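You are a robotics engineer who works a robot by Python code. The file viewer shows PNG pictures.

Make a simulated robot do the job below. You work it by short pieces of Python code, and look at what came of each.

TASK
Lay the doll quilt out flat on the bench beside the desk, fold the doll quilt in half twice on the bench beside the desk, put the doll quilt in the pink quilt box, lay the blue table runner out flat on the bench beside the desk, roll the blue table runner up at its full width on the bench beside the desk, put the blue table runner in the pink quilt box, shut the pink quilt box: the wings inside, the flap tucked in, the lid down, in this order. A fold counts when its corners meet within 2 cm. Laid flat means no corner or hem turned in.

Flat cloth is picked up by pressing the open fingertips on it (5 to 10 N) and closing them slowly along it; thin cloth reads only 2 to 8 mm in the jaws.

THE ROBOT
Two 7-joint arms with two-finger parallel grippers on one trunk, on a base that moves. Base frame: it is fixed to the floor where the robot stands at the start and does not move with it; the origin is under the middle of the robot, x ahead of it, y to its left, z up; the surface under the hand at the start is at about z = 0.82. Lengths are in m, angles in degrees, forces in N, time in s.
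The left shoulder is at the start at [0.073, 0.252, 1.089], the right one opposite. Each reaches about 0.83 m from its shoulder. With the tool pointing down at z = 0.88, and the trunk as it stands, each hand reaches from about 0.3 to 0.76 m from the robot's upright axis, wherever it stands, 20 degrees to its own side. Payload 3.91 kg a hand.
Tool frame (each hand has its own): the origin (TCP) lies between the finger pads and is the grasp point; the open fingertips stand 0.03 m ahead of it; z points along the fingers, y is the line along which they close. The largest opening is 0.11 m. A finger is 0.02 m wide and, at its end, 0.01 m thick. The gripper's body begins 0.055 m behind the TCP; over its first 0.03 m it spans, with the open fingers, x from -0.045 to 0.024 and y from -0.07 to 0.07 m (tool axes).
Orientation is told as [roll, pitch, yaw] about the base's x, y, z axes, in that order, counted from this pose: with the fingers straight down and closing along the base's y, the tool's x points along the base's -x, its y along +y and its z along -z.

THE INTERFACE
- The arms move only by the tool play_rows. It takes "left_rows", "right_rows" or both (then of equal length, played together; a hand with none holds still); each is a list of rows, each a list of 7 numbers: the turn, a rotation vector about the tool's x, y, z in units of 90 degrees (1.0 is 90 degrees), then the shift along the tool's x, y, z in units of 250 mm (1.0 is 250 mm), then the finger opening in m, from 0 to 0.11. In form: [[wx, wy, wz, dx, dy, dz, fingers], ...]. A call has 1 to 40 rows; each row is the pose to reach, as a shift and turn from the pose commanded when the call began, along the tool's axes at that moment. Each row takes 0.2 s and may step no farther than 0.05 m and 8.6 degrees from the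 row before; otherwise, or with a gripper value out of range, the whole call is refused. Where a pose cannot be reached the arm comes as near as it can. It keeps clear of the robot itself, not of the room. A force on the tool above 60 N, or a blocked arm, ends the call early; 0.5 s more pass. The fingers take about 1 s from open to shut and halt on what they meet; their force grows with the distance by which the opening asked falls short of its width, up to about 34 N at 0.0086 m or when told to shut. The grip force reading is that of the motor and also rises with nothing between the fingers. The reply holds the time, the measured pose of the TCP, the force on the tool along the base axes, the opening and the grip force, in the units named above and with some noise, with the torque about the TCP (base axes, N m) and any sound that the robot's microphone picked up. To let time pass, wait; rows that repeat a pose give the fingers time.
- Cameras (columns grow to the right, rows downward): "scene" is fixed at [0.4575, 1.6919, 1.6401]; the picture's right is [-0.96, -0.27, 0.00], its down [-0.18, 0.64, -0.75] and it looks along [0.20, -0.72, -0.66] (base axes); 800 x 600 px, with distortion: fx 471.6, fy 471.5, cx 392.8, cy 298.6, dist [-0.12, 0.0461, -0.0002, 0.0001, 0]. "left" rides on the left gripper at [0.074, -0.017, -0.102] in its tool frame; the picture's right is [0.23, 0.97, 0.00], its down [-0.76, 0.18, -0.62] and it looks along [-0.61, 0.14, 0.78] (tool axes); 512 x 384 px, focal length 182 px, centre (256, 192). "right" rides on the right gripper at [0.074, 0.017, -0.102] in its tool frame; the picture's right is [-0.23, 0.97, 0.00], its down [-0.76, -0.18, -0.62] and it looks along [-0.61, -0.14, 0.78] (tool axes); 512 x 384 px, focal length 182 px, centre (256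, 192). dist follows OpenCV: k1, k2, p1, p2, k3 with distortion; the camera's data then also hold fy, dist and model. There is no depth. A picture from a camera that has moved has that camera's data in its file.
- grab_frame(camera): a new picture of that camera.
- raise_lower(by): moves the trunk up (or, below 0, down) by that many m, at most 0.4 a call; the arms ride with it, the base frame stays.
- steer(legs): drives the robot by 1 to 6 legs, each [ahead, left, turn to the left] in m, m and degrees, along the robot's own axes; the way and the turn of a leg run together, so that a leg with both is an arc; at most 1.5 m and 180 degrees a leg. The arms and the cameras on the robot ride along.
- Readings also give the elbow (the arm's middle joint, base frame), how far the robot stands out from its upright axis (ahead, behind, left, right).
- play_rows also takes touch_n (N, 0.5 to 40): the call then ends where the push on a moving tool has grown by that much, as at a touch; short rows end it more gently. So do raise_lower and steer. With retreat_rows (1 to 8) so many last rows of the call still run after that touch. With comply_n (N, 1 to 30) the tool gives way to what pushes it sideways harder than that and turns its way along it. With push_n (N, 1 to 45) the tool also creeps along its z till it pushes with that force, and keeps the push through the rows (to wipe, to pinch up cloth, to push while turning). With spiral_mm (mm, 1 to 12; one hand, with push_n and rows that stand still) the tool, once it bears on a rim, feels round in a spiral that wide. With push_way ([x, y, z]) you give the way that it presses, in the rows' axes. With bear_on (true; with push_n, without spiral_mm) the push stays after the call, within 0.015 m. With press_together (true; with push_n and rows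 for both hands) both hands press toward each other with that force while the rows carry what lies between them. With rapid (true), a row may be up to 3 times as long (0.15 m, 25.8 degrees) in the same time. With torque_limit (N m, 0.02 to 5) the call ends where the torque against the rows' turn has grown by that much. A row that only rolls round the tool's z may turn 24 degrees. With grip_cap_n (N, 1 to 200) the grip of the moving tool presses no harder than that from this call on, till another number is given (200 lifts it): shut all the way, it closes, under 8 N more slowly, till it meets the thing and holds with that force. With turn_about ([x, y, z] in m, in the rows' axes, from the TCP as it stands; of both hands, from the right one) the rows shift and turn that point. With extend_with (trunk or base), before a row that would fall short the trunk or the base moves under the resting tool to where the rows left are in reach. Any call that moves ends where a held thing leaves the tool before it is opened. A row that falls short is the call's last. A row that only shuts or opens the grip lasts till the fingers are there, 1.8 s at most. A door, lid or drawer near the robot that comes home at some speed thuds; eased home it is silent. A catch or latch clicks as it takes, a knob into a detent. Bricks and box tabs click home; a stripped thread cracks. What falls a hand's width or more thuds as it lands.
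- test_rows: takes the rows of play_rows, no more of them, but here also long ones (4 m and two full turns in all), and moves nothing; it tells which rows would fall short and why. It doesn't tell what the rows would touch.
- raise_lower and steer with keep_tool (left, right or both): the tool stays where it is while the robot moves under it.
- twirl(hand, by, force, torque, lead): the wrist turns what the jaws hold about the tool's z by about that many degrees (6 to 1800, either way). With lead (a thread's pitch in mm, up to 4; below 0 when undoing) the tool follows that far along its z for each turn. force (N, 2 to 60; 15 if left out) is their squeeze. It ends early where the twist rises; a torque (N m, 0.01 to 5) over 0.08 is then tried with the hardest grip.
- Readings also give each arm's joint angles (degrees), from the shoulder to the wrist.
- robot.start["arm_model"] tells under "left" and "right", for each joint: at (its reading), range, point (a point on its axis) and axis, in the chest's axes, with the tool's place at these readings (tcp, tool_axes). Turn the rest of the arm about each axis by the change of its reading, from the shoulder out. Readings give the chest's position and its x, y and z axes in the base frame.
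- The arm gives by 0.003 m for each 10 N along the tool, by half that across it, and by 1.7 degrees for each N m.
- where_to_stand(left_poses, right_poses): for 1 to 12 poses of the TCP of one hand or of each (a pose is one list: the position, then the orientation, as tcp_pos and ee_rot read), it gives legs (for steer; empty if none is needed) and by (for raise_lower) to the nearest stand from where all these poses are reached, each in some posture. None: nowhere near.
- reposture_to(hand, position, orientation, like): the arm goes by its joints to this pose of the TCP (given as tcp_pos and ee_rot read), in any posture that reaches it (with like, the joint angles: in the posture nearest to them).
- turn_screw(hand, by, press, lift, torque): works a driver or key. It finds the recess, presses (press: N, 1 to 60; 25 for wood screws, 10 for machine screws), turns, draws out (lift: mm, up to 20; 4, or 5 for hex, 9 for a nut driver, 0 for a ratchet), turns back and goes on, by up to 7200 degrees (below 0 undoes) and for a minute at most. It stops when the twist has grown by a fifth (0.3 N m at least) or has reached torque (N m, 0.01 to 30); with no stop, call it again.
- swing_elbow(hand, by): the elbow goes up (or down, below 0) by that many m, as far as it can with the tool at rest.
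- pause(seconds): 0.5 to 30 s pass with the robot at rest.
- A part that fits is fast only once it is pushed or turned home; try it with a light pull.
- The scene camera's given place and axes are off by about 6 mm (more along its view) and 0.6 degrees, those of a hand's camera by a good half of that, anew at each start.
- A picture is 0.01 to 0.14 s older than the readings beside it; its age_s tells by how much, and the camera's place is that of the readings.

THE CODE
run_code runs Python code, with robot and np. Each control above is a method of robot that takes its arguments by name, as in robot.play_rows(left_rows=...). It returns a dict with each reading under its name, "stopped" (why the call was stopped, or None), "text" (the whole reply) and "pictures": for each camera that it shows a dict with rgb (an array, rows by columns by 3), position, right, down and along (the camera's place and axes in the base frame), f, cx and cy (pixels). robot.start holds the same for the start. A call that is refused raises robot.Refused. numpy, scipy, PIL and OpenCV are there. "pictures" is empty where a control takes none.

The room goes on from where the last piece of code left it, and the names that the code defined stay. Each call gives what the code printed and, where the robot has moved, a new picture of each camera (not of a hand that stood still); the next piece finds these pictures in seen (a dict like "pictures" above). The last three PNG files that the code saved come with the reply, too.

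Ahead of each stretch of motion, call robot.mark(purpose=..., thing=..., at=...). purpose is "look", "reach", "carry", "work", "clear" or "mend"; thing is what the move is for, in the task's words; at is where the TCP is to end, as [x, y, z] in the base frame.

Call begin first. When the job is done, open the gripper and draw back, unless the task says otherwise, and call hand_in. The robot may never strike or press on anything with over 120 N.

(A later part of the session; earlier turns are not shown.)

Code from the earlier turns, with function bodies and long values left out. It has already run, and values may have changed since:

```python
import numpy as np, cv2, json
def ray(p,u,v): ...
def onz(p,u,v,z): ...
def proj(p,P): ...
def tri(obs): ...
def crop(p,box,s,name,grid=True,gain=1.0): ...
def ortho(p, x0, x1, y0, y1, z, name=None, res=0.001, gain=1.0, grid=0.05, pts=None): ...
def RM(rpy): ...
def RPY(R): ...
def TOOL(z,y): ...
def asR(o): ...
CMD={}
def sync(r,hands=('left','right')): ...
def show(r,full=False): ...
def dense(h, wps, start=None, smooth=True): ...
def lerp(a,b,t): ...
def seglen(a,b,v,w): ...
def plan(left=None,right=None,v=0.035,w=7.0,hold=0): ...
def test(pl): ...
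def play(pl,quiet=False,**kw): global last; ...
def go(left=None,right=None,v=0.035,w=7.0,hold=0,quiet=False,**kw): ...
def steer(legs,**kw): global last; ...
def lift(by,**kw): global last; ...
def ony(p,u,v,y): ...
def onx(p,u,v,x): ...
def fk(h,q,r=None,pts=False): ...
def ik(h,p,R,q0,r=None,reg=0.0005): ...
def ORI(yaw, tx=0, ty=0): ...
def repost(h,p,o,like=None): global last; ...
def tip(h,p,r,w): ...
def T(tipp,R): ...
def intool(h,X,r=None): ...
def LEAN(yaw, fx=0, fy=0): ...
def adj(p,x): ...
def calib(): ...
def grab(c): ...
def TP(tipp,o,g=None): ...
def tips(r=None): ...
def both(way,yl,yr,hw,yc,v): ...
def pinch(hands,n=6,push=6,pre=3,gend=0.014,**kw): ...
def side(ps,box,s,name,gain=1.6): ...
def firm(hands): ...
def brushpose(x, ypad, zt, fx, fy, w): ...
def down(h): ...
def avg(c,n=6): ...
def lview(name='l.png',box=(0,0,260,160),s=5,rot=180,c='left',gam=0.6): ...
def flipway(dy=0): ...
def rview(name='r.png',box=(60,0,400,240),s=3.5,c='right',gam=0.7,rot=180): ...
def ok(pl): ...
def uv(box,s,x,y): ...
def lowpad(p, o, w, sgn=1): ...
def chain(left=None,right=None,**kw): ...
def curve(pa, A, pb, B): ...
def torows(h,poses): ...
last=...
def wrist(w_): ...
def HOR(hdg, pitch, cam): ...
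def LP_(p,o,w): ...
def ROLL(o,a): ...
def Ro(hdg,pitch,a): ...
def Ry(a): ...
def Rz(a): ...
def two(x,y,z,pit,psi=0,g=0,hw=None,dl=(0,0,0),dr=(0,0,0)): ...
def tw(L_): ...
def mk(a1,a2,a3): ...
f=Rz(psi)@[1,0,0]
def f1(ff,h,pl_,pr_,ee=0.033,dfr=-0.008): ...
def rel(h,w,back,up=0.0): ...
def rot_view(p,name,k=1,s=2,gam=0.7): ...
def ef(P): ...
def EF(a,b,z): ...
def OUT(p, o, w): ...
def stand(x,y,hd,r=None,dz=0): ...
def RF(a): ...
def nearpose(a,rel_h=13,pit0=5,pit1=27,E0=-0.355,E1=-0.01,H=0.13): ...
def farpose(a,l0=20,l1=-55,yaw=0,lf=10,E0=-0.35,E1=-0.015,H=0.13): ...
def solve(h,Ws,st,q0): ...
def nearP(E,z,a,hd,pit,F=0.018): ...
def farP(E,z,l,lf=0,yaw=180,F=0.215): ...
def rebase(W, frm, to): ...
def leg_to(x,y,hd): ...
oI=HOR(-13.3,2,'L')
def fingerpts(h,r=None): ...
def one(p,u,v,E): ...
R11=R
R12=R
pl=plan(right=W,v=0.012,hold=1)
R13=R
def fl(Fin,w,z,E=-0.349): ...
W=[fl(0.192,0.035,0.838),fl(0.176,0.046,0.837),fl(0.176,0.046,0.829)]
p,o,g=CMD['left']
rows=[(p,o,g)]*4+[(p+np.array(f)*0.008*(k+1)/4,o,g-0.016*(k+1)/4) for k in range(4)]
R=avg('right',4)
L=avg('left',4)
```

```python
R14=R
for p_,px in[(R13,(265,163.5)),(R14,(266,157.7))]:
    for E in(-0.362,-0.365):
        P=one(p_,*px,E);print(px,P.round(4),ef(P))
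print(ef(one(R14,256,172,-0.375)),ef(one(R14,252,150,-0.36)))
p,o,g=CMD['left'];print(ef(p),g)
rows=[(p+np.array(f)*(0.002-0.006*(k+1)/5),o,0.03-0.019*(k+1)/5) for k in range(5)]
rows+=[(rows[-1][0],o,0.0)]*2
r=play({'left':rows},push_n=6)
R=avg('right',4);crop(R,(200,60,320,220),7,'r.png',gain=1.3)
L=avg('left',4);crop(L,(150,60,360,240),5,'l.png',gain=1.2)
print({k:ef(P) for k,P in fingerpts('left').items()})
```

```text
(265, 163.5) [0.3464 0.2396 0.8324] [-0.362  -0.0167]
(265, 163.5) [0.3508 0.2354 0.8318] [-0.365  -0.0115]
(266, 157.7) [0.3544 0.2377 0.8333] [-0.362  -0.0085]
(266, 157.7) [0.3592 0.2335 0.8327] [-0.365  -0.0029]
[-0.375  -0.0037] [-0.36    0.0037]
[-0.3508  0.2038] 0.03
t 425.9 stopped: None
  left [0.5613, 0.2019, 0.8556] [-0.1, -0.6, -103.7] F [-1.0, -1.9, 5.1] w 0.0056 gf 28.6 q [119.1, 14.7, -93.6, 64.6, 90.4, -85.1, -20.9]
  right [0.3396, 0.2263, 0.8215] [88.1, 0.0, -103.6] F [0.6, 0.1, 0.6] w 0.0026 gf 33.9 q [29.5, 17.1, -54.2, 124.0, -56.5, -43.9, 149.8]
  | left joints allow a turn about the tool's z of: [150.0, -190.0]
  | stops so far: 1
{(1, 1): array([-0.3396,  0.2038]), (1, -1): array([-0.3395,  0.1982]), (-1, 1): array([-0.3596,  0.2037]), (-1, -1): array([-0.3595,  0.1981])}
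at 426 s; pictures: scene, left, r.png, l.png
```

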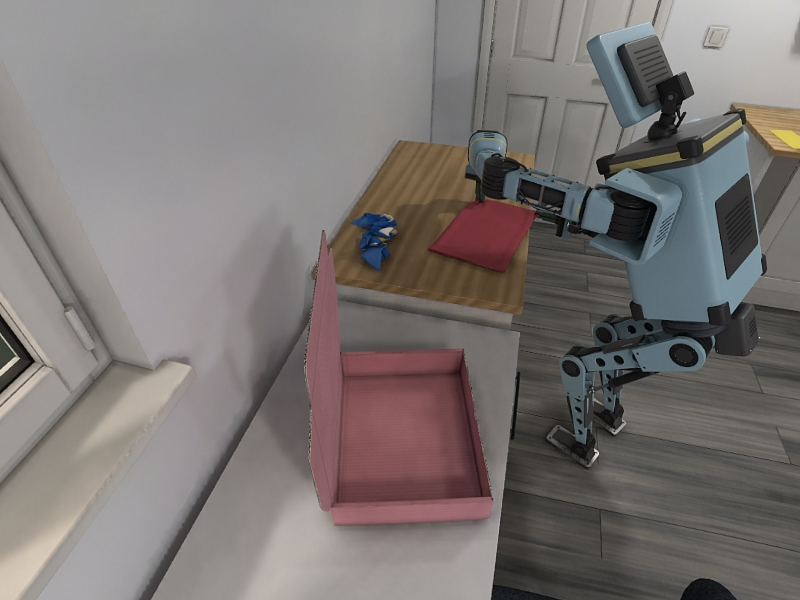

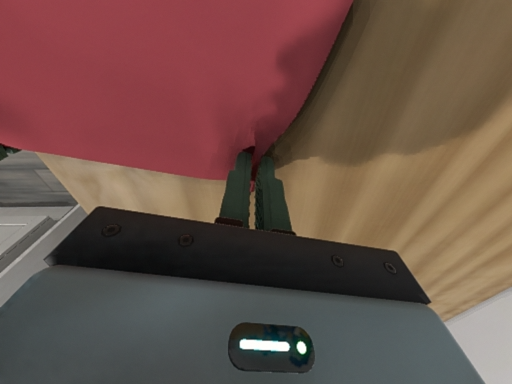

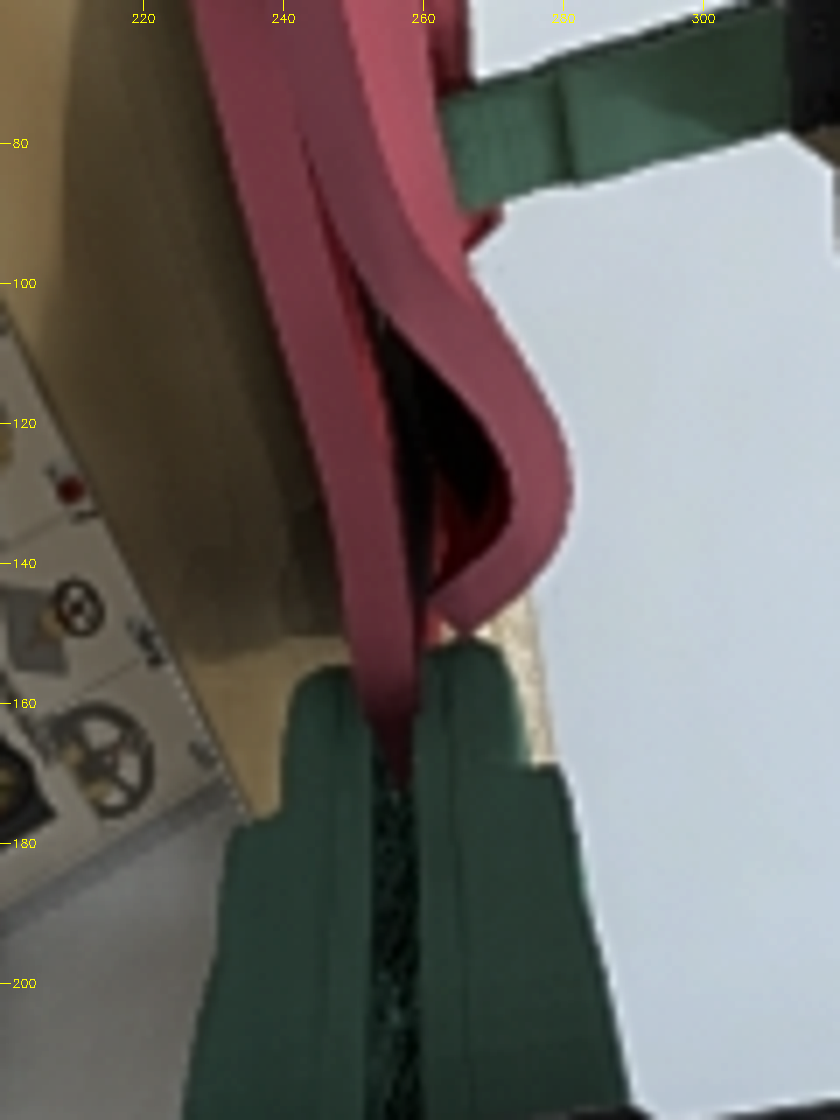

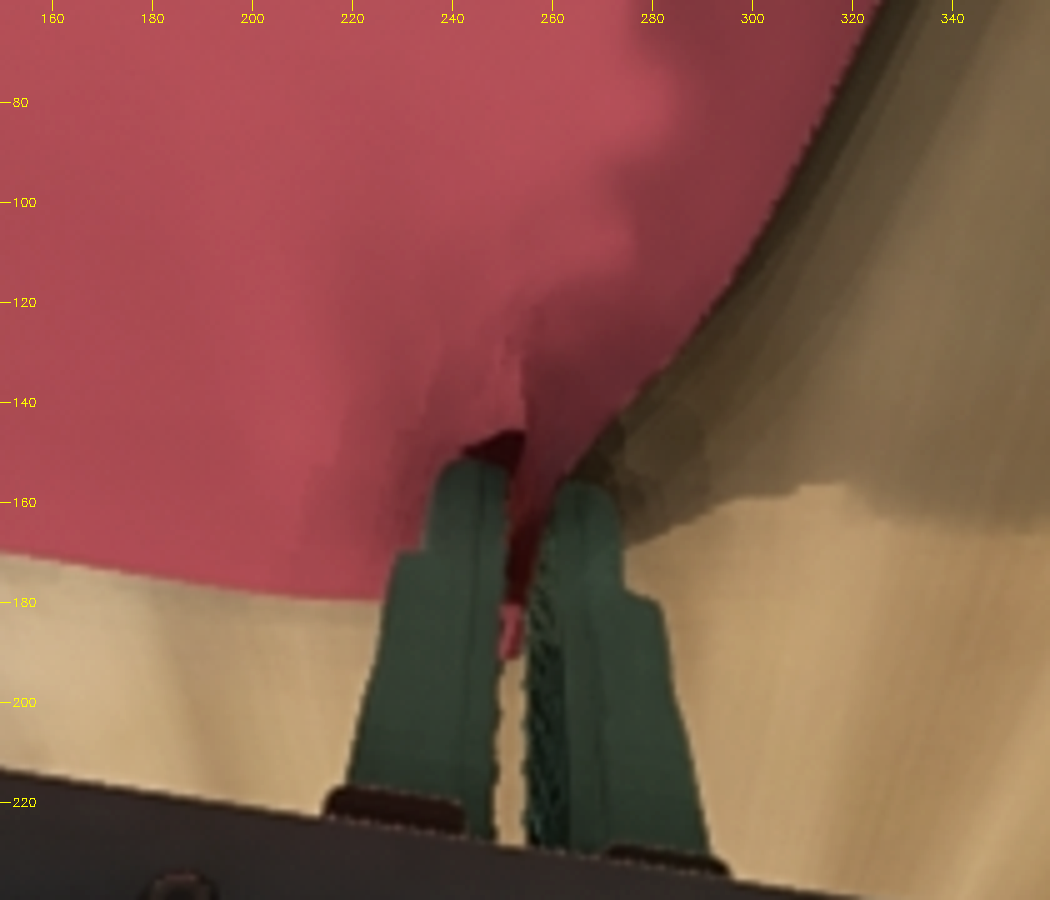

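```python
p,o,g=CMD['left'];F_=np.array(f)
Wl=[(p+[0,0,0.002]-F_*0.003,o,0.012),(p+[0,0,0.005]-F_*0.006,o,0.02),(p+[0,0,0.010]-F_*0.004,o,0.032),(p+[0,0,0.012]-F_*0.001,o,0.042),(p+[0,0,0.012]-F_*0.001,o,0.042)]
r=play({'left':Wl},quiet=True)
Ra=avg('right',4);crop(Ra,(200,60,320,220),6,'r0.png',gain=1.3)
p,o,g=CMD['right'];t=p+0.03*o[:,2]
W=[LP_(t+[0,0,-0.0015],o,0.012),LP_(t+[0,0,-0.002],o,0.024),LP_(t+[0,0,-0.002],o,0.034)]
r=play({'right':W+[W[-1]]})
R=avg('right',4);crop(R,(200,60,320,220),7,'r.png',gain=1.3)
L=avg('left',4);crop(L,(0,40,360,240),3,'l.png',gain=1.2)
```

```text
t 428.0 stopped: None
  left [0.5602, 0.2024, 0.8646] [-0.1, -0.3, -103.2] F [0.1, -0.4, 0.2] w 0.0425 gf 0.0 q [119.7, 14.8, -93.2, 64.9, 90.6, -86.1, -20.2]
  right [0.3386, 0.2247, 0.8362] [88.0, -0.1, -103.6] F [1.1, -0.2, -0.7] w 0.0335 gf 0.0 q [31.1, 17.5, -55.0, 126.3, -53.8, -46.4, 147.3]
  | right joints allow a turn about the tool's z of: [50.0, -360.0]
  | stops so far: 1
at 428 s; pictures: scene, right, left, r0.png, r.png, l.png
```

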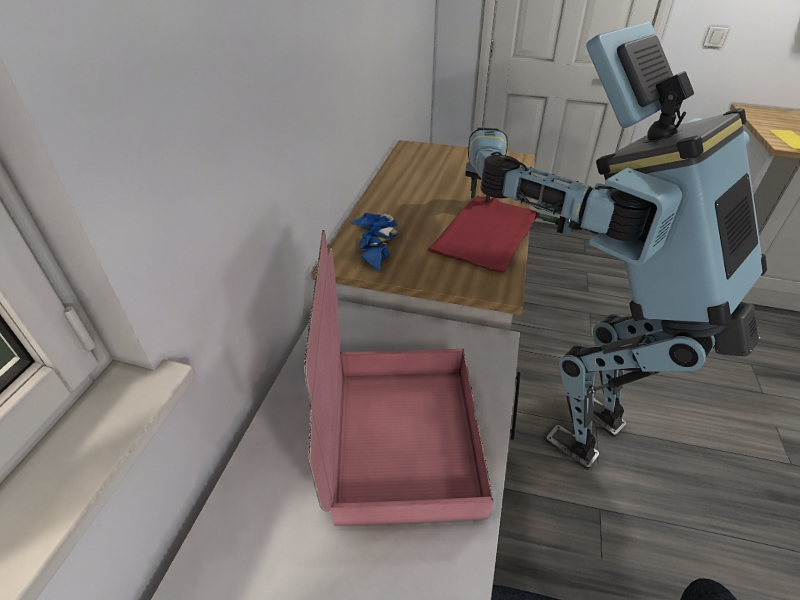

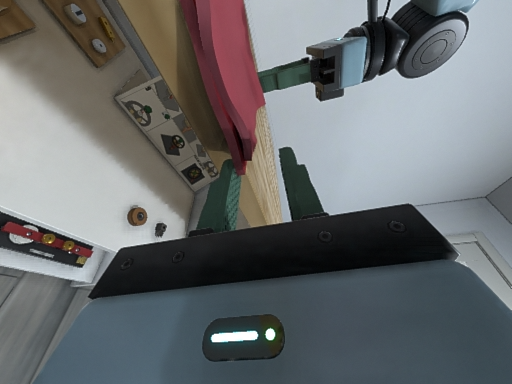

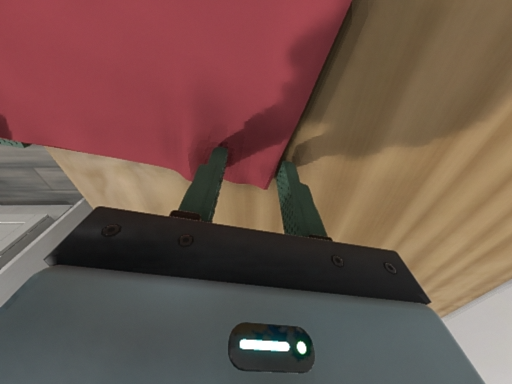

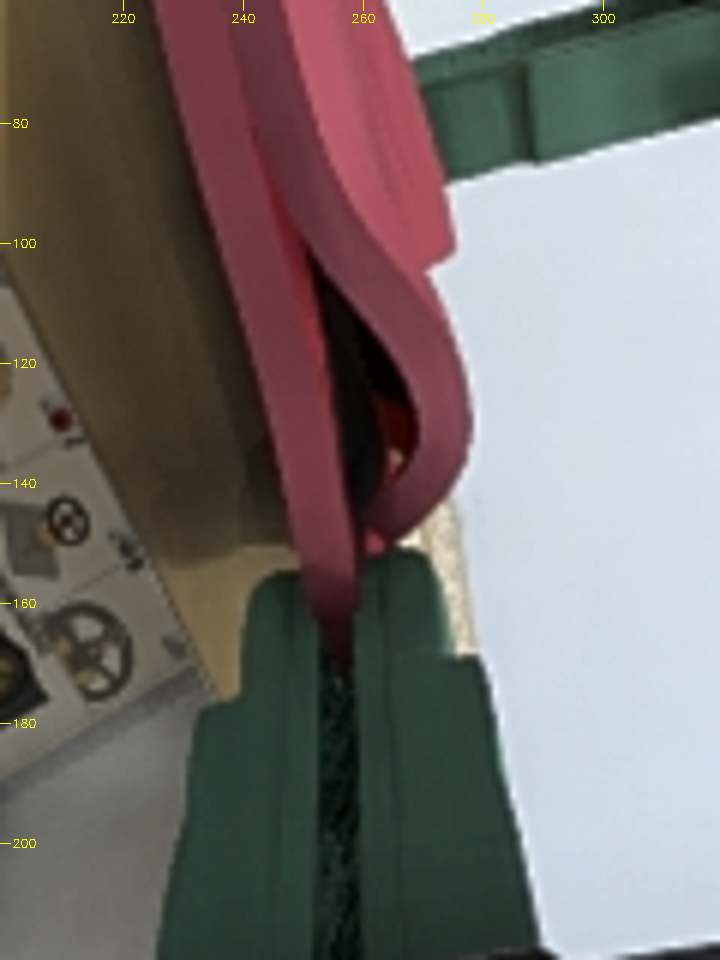

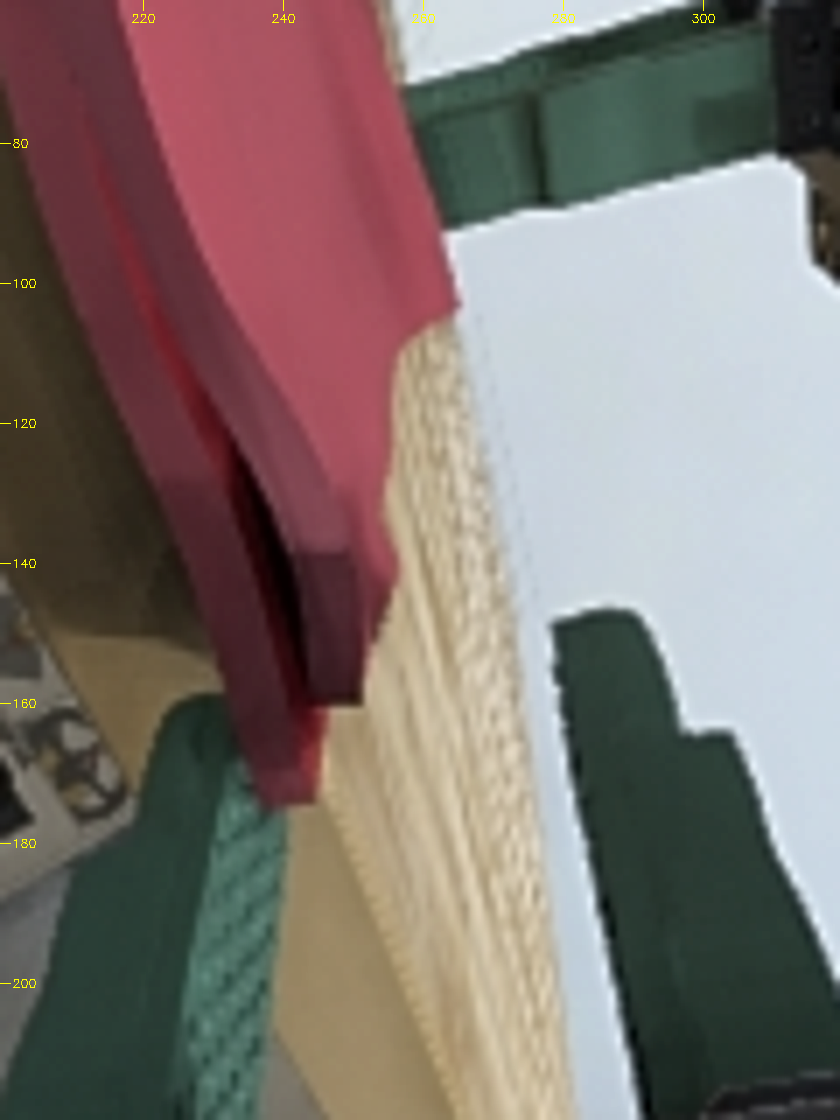

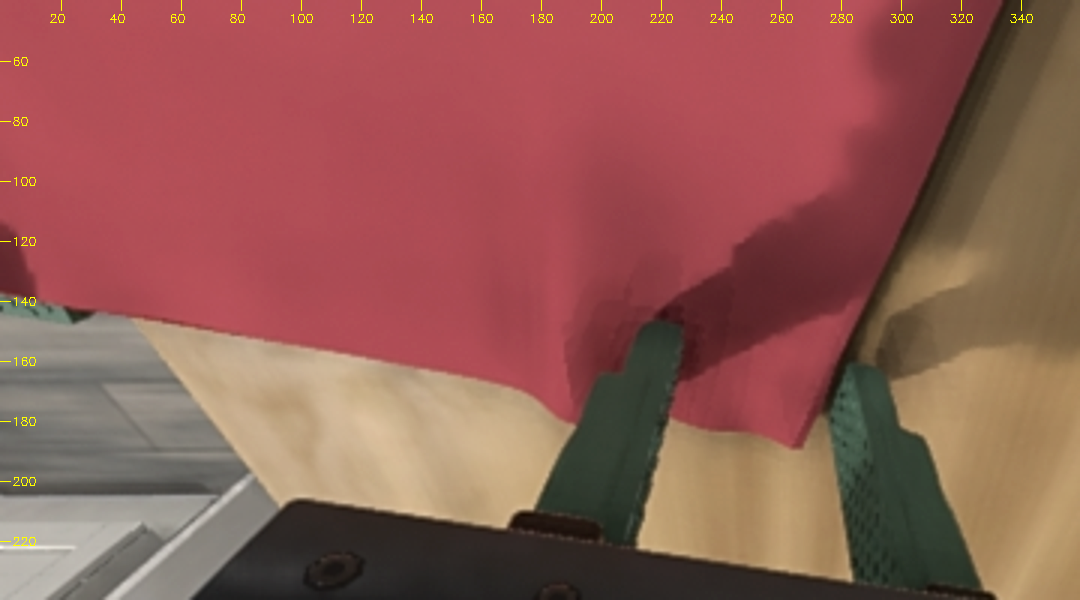

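```python
R15=R;L15=L
S15=avg('scene',6);crop(S15,(515,190,555,230),20,'sc.png',gain=1.5)
for nm,px in[('Ktop',(251.3,160)),('Kbot',(244,160.3)),('Itop',(244.5,174.3)),('Ibot',(237,174.5))]:
    for E in(-0.368,-0.372,-0.376):
        P=one(R15,*px,E);print(nm,P.round(4),ef(P))
for px,z in(((25,142),.833),((80,149.5),.833),((140,160),.833),((265,189),.835),((288,147),.828),((315,83),.828)):
    P=onz(L15,*px,z);print(px,P.round(4),ef(P))
```

```text
Ktop [0.3604 0.2301 0.8351] [-0.368 -0.001]
Ktop [0.3668 0.2245 0.8337] [-0.372   0.0065]
Ktop [0.3732 0.2189 0.8322] [-0.376  0.014]
Kbot [0.3621 0.2297 0.8292] [-0.368   0.0008]
Kbot [0.3686 0.224  0.8274] [-0.372   0.0084]
Kbot [0.3751 0.2184 0.8256] [-0.376  0.016]
Itop [0.3427 0.2343 0.8313] [-0.368  -0.0191]
Itop [0.348  0.2289 0.8296] [-0.372  -0.0128]
Itop [0.3533 0.2236 0.828 ] [-0.376  -0.0064]
Ibot [0.3441 0.2339 0.8258] [-0.368  -0.0177]
Ibot [0.3495 0.2286 0.8238] [-0.372  -0.0112]
Ibot [0.3549 0.2232 0.8218] [-0.376  -0.0048]
(25, 142) [0.3839 0.222  0.833 ] [-0.3704  0.0237]
(80, 149.5) [0.4224 0.2158 0.833 ] [-0.3677  0.0627]
(140, 160) [0.466  0.2064 0.833 ] [-0.3667  0.1073]
(265, 189) [0.5693 0.1778 0.835 ] [-0.3708  0.2144]
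(288, 147) [0.5871 0.2154 0.828 ] [-0.3302  0.223 ]
(315, 83) [0.5999 0.2601 0.828 ] [-0.2837  0.2252]
at 428 s; pictures: sc.png
```

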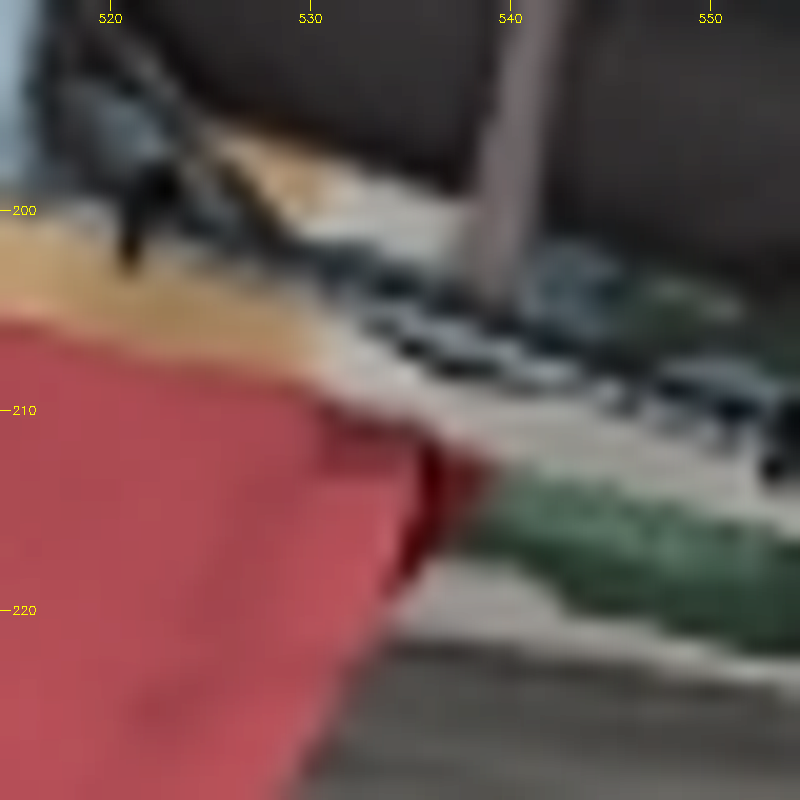

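```python
oN=HOR(0,2,'L')
Wr=[LP_([0.366,0.2205,0.803],HOR(-9,2,'L'),0.04),LP_([0.382,0.228,0.803],oN,0.04),LP_([0.3815,0.228,0.812],oN,0.034)]
Wl=[fl(0.182,0.04,0.848),fl(0.192,0.033,0.848),fl(0.193,0.033,0.843)]
pl=plan(left=Wl,right=Wr,v=0.009)
if ok(pl):
    robot.mark(purpose='reach',thing='doll quilt',at=[float(x) for x in Wr[-1][0]])
    r=play(pl)
    R=avg('right',4);crop(R,(200,60,320,220),7,'r.png',gain=1.3)
    L=avg('left',4);crop(L,(0,40,360,240),3,'l.png',gain=1.2)
```

```text
every row is in reach
t 429.8 stopped: None
  left [0.5704, 0.2, 0.871] [-0.1, 0.3, -103.2] F [0.3, -0.1, -0.5] w 0.0334 gf 0.0 q [120.2, 13.6, -92.7, 61.5, 90.6, -87.4, -22.4]
  right [0.3531, 0.2272, 0.8301] [88.1, 0.1, -90.1] F [0.5, -0.3, 0.0] w 0.0335 gf 0.0 q [39.1, 25.4, -56.7, 124.9, -41.0, -36.2, 148.4]
  | left joints allow a turn about the tool's z of: [150.0, -190.0]
  | right joints allow a turn about the tool's z of: [100.0, -360.0]
  | stops so far: 1
at 430 s; pictures: scene, right, left, r.png, l.png
```

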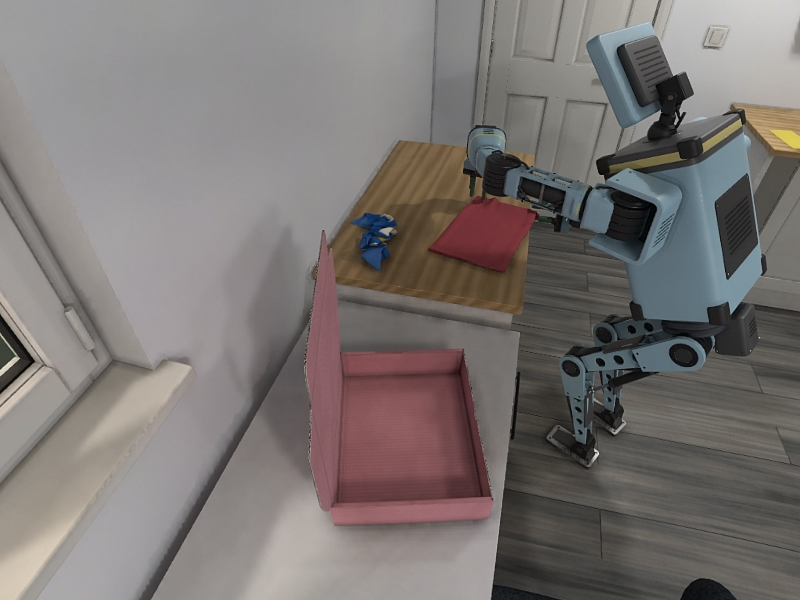

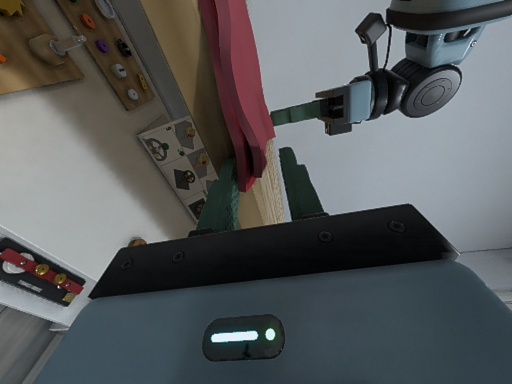

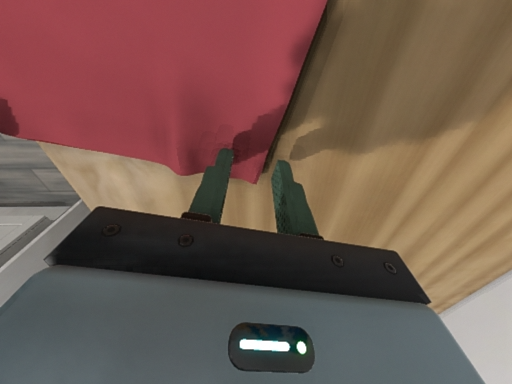

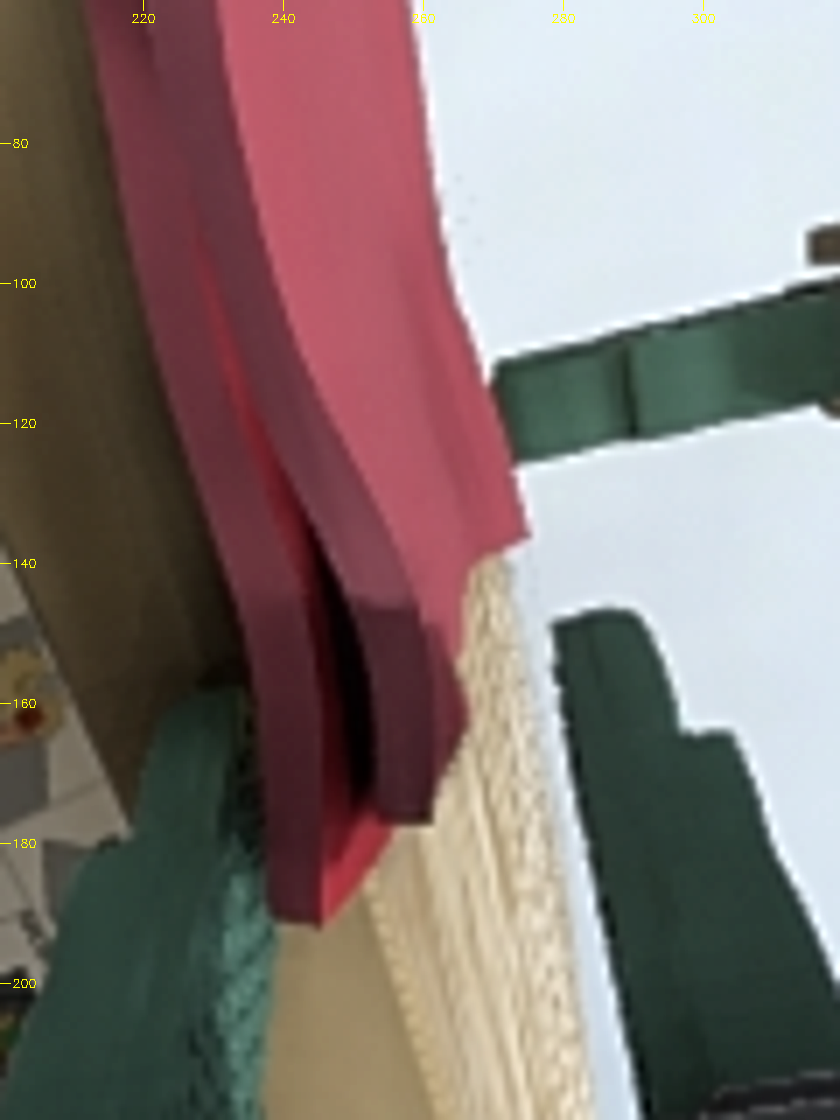

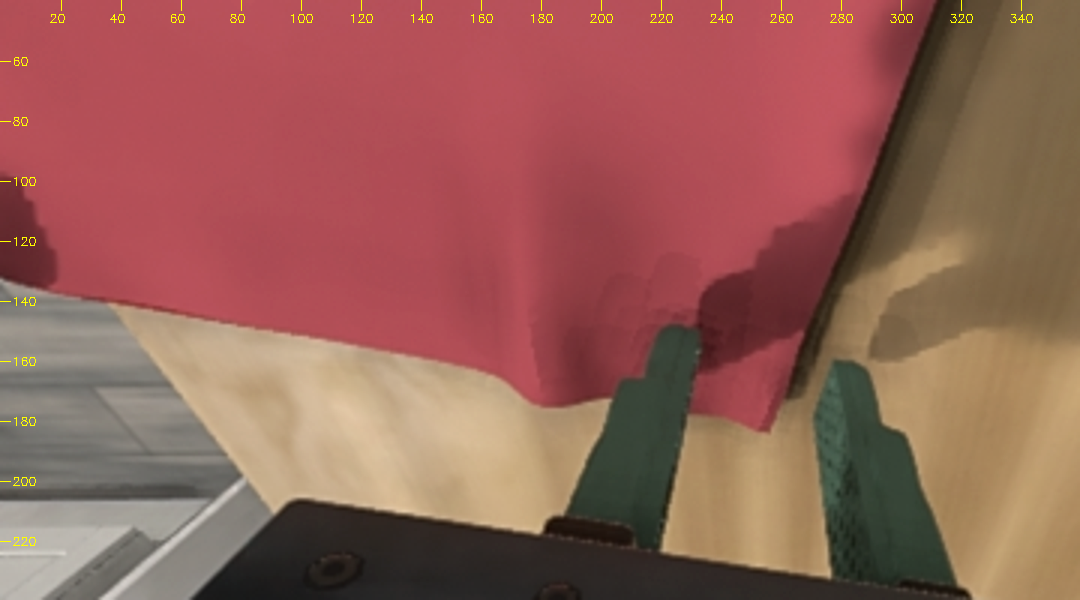

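```python
R16=R;L16=L
for nm,ob in [('Ktop',[(R15,251.3,160),(R16,261,177)]),('Kbot',[(R15,244,160.3),(R16,253.7,177)]),('Itop',[(R15,244.5,174.3),(R16,245.5,191.7)])]:
    P,er=tri(ob);print(nm,P.round(4),ef(P),er)
for E in(-0.372,-0.376,-0.379):
    P=one(R16,245.5,191.7,E);print('I',P.round(4),ef(P))
for E in(-0.368,-0.371,-0.374):
    P=one(R16,261,177,E);print('K',P.round(4),ef(P))
for px in[(232,70),(236,98),(245,120)]: print('top hem',ef(onz(R16,*px,0.833)))
for px in[(213,70),(220,100),(228,128)]: print('low hem',ef(onz(R16,*px,0.819)))
print(tri([(R16,275,136.5),(L16,181,175)]))
```

```text
Ktop [0.3606 0.2299 0.835 ] [-0.3681 -0.0007] [0.0, 0.0]
Kbot [0.3601 0.2314 0.8299] [-0.3668 -0.0016] [0.0001, 0.0001]
Itop [0.3467 0.2299 0.8273] [-0.3713 -0.0143] [0.0026, 0.0026]
I [0.3477 0.229  0.8243] [-0.372  -0.0131]
I [0.3554 0.223  0.822 ] [-0.376  -0.0042]
I [0.3612 0.2186 0.8203] [-0.379   0.0025]
K [0.3603 0.2301 0.8351] [-0.368  -0.0011]
K [0.3674 0.2253 0.834 ] [-0.371  0.007]
K [0.3746 0.2206 0.8329] [-0.374  0.015]
top hem [-0.3023 -0.0057]
top hem [-0.3163 -0.0139]
top hem [-0.3287 -0.0005]
low hem [-0.2969  0.0092]
low hem [-0.3139  0.0063]
low hem [-0.3315  0.0073]
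(array([0.5104, 0.1945, 0.8476]), [0.0011, 0.0011])
at 430 s; pictures: none, as the robot has not moved
```

```python
W=[LP_([0.381,0.228,0.816],oN,0.024),LP_([0.380,0.228,0.819],oN,0.015),LP_([0.380,0.228,0.820],oN,0.008)]
W.append((W[-1][0]+[0,0,-0.001],oN,0.0))
robot.mark(purpose='reach',thing='doll quilt',at=[float(x) for x in W[-1][0]])
r=play({'right':W+[W[-1]]})
Ra=avg('right',4);crop(Ra,(200,60,320,220),6,'r0.png',gain=1.3)
if r['right_gripper_width']>0.0042:
    p,o,g=fl(0.189,0.033,0.829)
    play({'left':[fl(0.190,0.033,0.836),(p,o,g)]},quiet=True)
    p,o,g=CMD['left'];F_=np.array(f)
    rows=[(p,o,g)]*3+[(p-F_*0.006*(k+1)/5,o,0.033-0.022*(k+1)/5) for k in range(5)]
    rows+=[(rows[-1][0],o,0.0)]*2
    r=play({'left':rows},push_n=5)
    R=avg('right',4);crop(R,(200,60,320,220),6,'r.png',gain=1.3)
    L=avg('left',4);crop(L,(100,40,360,240),4,'l.png',gain=1.2)
    print({k:ef(P) for k,P in fingerpts('left').items()})
```

```text
t 431.0 stopped: None
  left [0.5702, 0.2, 0.871] [-0.1, 0.3, -103.2] F [0.0, -0.4, -0.3] w 0.0334 gf 0.0 q [120.2, 13.6, -92.7, 61.5, 90.6, -87.4, -22.4]
  right [0.351, 0.2283, 0.825] [88.1, 0.0, -90.1] F [0.4, 0.2, 0.7] w 0.0047 gf 33.5 q [37.7, 25.3, -56.1, 124.2, -42.6, -34.8, 149.2]
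  | right joints allow a turn about the tool's z of: [110.0, -360.0]
  | stops so far: 1
t 434.3 stopped: None
  left [0.5618, 0.2018, 0.8551] [0.0, 0.1, -103.1] F [1.6, 0.7, 5.8] w 0.0049 gf 34.0 q [118.7, 14.6, -92.8, 64.6, 89.4, -86.1, -20.0]
  right [0.3508, 0.2285, 0.8253] [88.1, 0.0, -90.1] F [0.2, 0.3, 2.0] w 0.0047 gf 34.5 q [37.8, 25.3, -56.1, 124.2, -42.5, -34.8, 149.2]
  | left joints allow a turn about the tool's z of: [150.0, -190.0]
  | stops so far: 1
{(1, 1): array([-0.3391,  0.204 ]), (1, -1): array([-0.3392,  0.1991]), (-1, 1): array([-0.3591,  0.204 ]), (-1, -1): array([-0.3592,  0.1991])}
at 434 s; pictures: scene, right, left, r0.png, r.png, l.png
```

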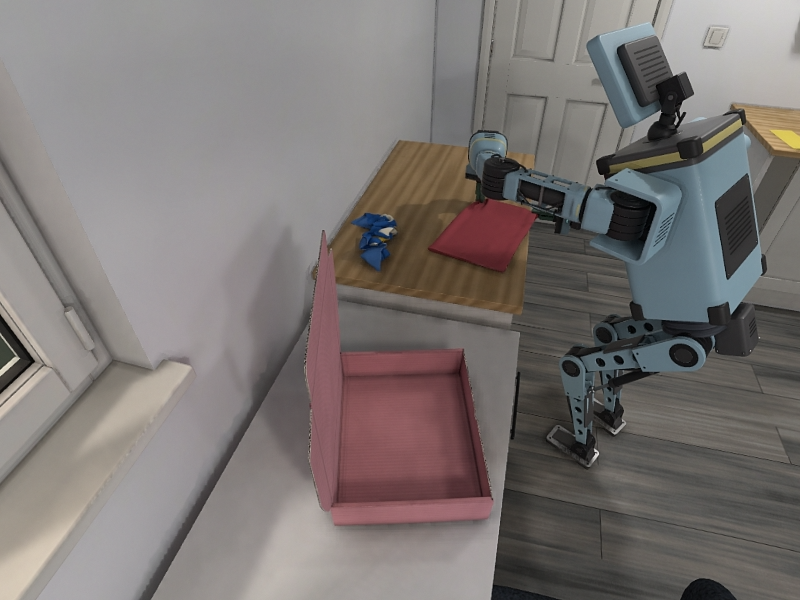

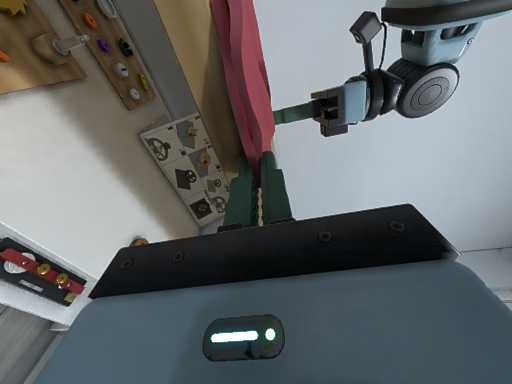

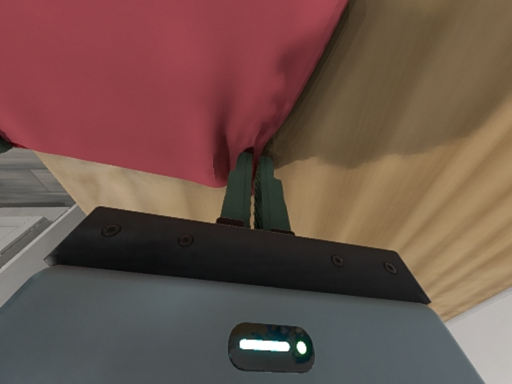

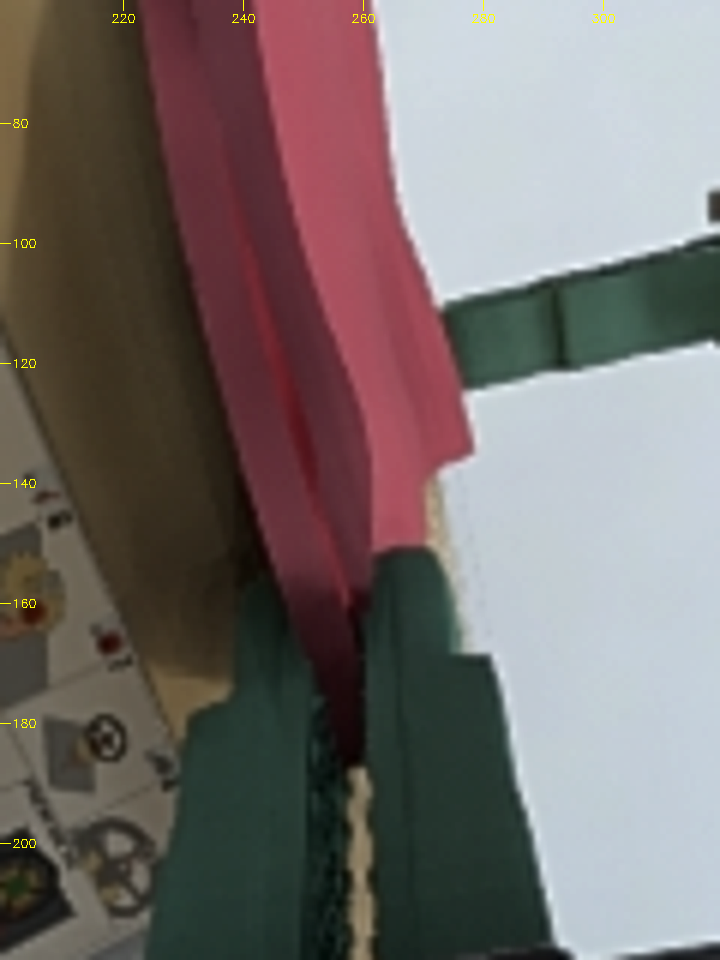

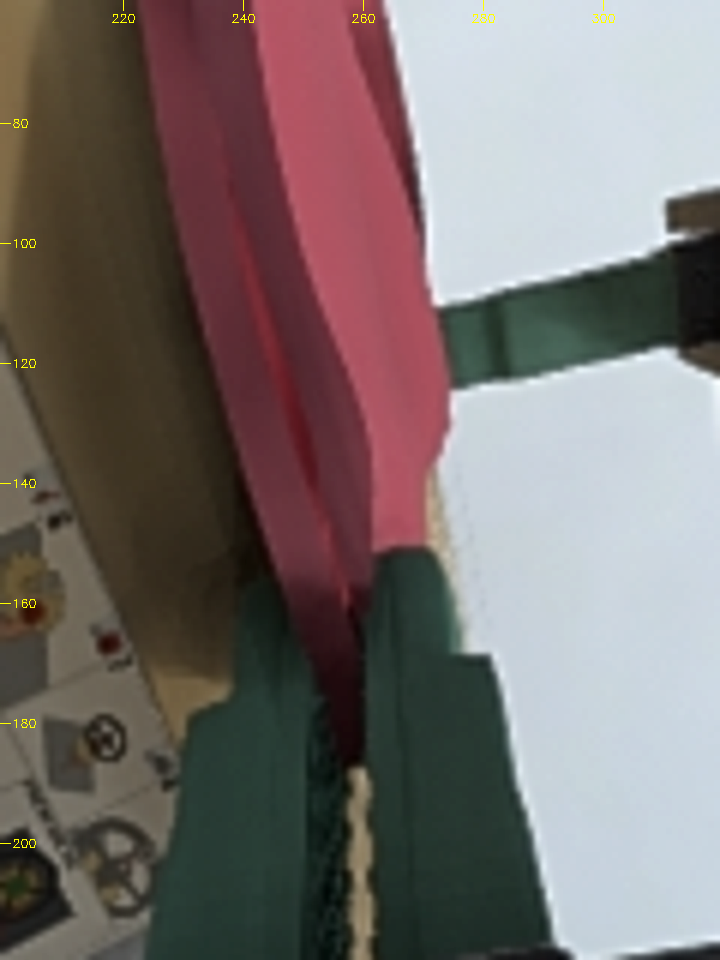

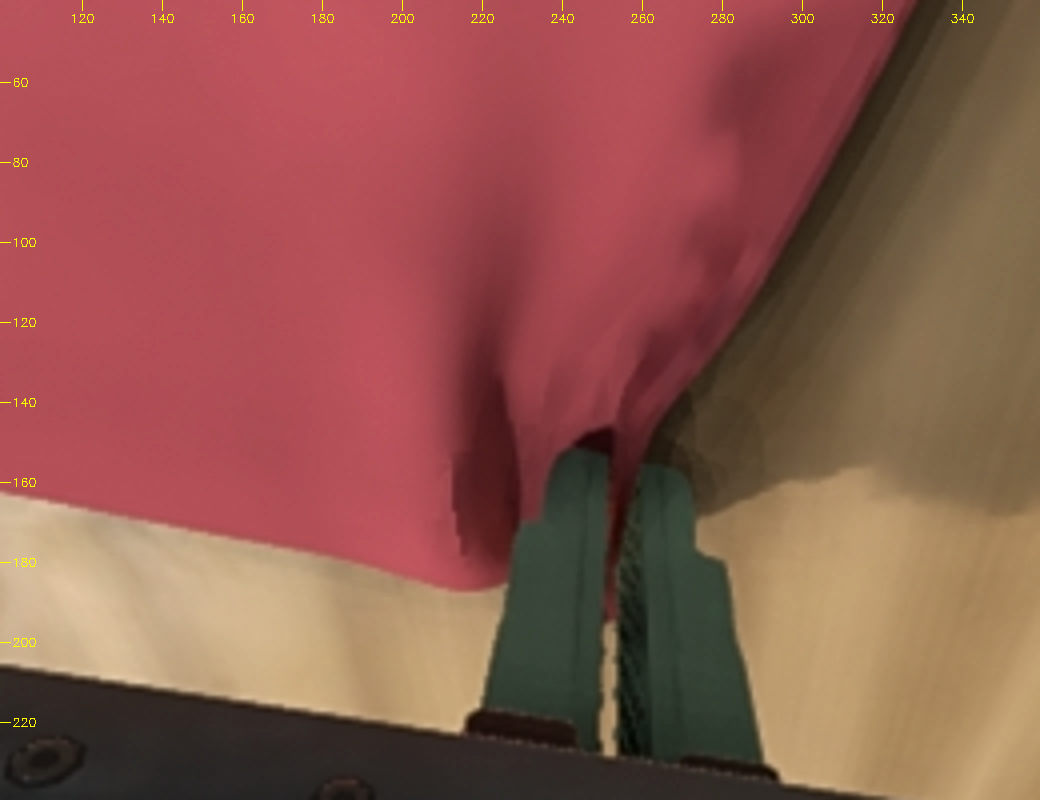

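```python
def N_(E,z,a,hd,pit,F): return nearP(E,z,a,hd,pit,F)[:2]+(0.0,)
def F_w(E,z,l,lf,F): return farP(E,z,l,lf,F=F)[:2]+(0.0,)
NA=[N_(-0.361,0.842,12,0,5,0.0195),N_(-0.338,0.877,50,0,12,0.022),N_(-0.29,0.915,100,0,18,0.026)]
FA=[F_w(-0.346,0.843,-5,0,0.2005),F_w(-0.326,0.878,-18,2,0.203),F_w(-0.285,0.917,-35,4,0.206)]
NB=[N_(-0.085,0.915,105,0,18,0.018),N_(-0.04,0.89,150,-5,24,0.022),N_(-0.008,0.862,178,-10,27,0.025)]
FB=[F_w(-0.085,0.917,-36,4,0.199),F_w(-0.046,0.893,-48,6,0.203),F_w(-0.016,0.866,-55,8,0.206)]
qL=last['left_joint angles'];qR=last['right_joint angles'];x,y,hd=last['robot x, y, heading']
for dx,dy in((0.036,0.2),):
    A_=stand(x,y,hd);B_=stand(x+dx,y+dy,hd)
    o=solve('right',NA,A_,qR);o+=solve('right',NB,B_,o[-1][0]);o2=solve('left',FA,A_,qL);o2+=solve('left',FB,B_,o2[-1][0])
    for t in o+o2: print(t)
pl=plan(left=FA,right=NA,v=0.02,w=8);print(len(pl['left']));ok(pl)
```

```text
(array([ 45.7,  27.2, -62. , 128.3, -34.9, -45. , 135.1]), 0.0, 15.699999999999989)
(array([ 64.7,  25.4, -74.1, 133.5, -21.8, -66.3,  98.9]), 0.0, 10.5)
(array([ 88.5,  15.4, -86.3, 132.9,  -6.9, -85.6,  60.8]), 0.0, 11.099999999999994)
(array([ 90.5,  15.1, -87.6, 132.2,  -6.3, -85.5,  57.7]), 0.0, 11.800000000000011)
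(array([104.4,   2.1, -99.1, 123.2,   4.9, -94.5,  30.6]), 0.0, 20.5)
(array([ 109.8,   -8.3, -105.4,  114.1,   12.7,  -97. ,   14.5]), 0.0, 14.7)
(array([119.1,  18.9, -90.4,  69.7,  90.4, -83.7, -19.6]), 0.0, 31.299999999999997)
(array([118.3,  31. , -85. ,  82.9,  91.2, -75.6, -19.3]), 0.0, 39.400000000000006)
(array([113.8,  46.2, -77.4,  94.5,  96.6, -64.2, -26. ]), 0.0, 49.5)
(array([113.4,  45.9, -77.1,  93.4,  97. , -63.5, -27.1]), 0.0, 50.599999999999994)
(array([102.7,  55.8, -72.3,  97.2, 104.6, -50.9, -41.6]), 0.0, 46.8)
(array([ 92.8,  60.4, -67.7,  96.4, 114. , -44.5, -57.7]), 0.0, 47.599999999999994)
14
every row is in reach
at 434 s; pictures: scene
```

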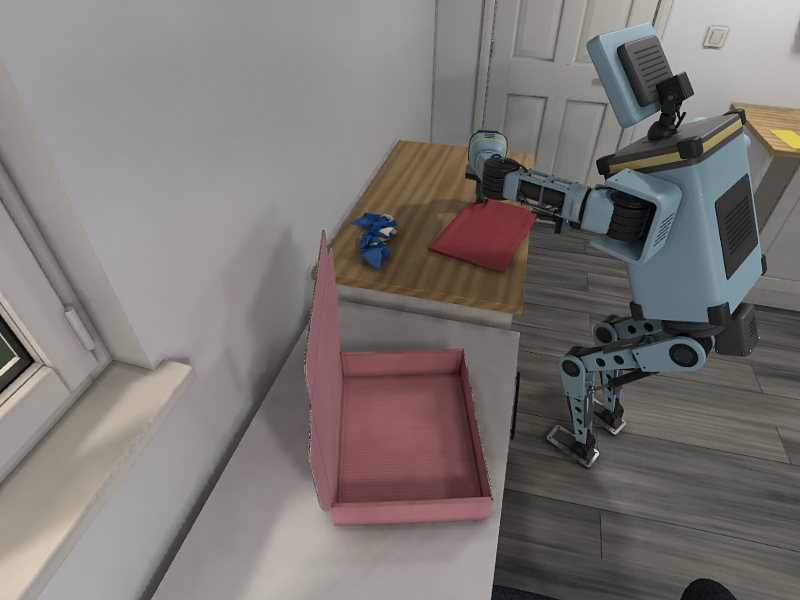

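```python
robot.mark(purpose='work',thing='doll quilt',at=[float(x) for x in NB[-1][0]])
r=play(pl)
S_=avg('scene',4);crop(S_,(400,140,600,290),5,'sc.png')
R=avg('right',2);L=avg('left',2);rot_view(R,'r.png',0);rot_view(L,'l.png',0)
```

```text
t 437.6 stopped: None
  left [0.5821, 0.2809, 0.9416] [5.0, -34.2, -105.9] F [0.5, 0.7, -0.3] w 0.0043 gf 34.2 q [113.0, 46.0, -76.3, 95.1, 95.1, -65.2, -24.8]
  right [0.3768, 0.2981, 0.9238] [-27.7, -69.3, 29.3] F [0.2, 0.1, -0.3] w 0.0047 gf 34.4 q [88.4, 15.5, -86.1, 133.0, -6.7, -85.5, 60.7]
  | left joints allow a turn about the tool's z of: [140.0, -200.0]
  | right joints allow a turn about the tool's z of: [150.0, -180.0]
  | stops so far: 1
at 438 s; pictures: scene, right, left, sc.png, r.png, l.png
```

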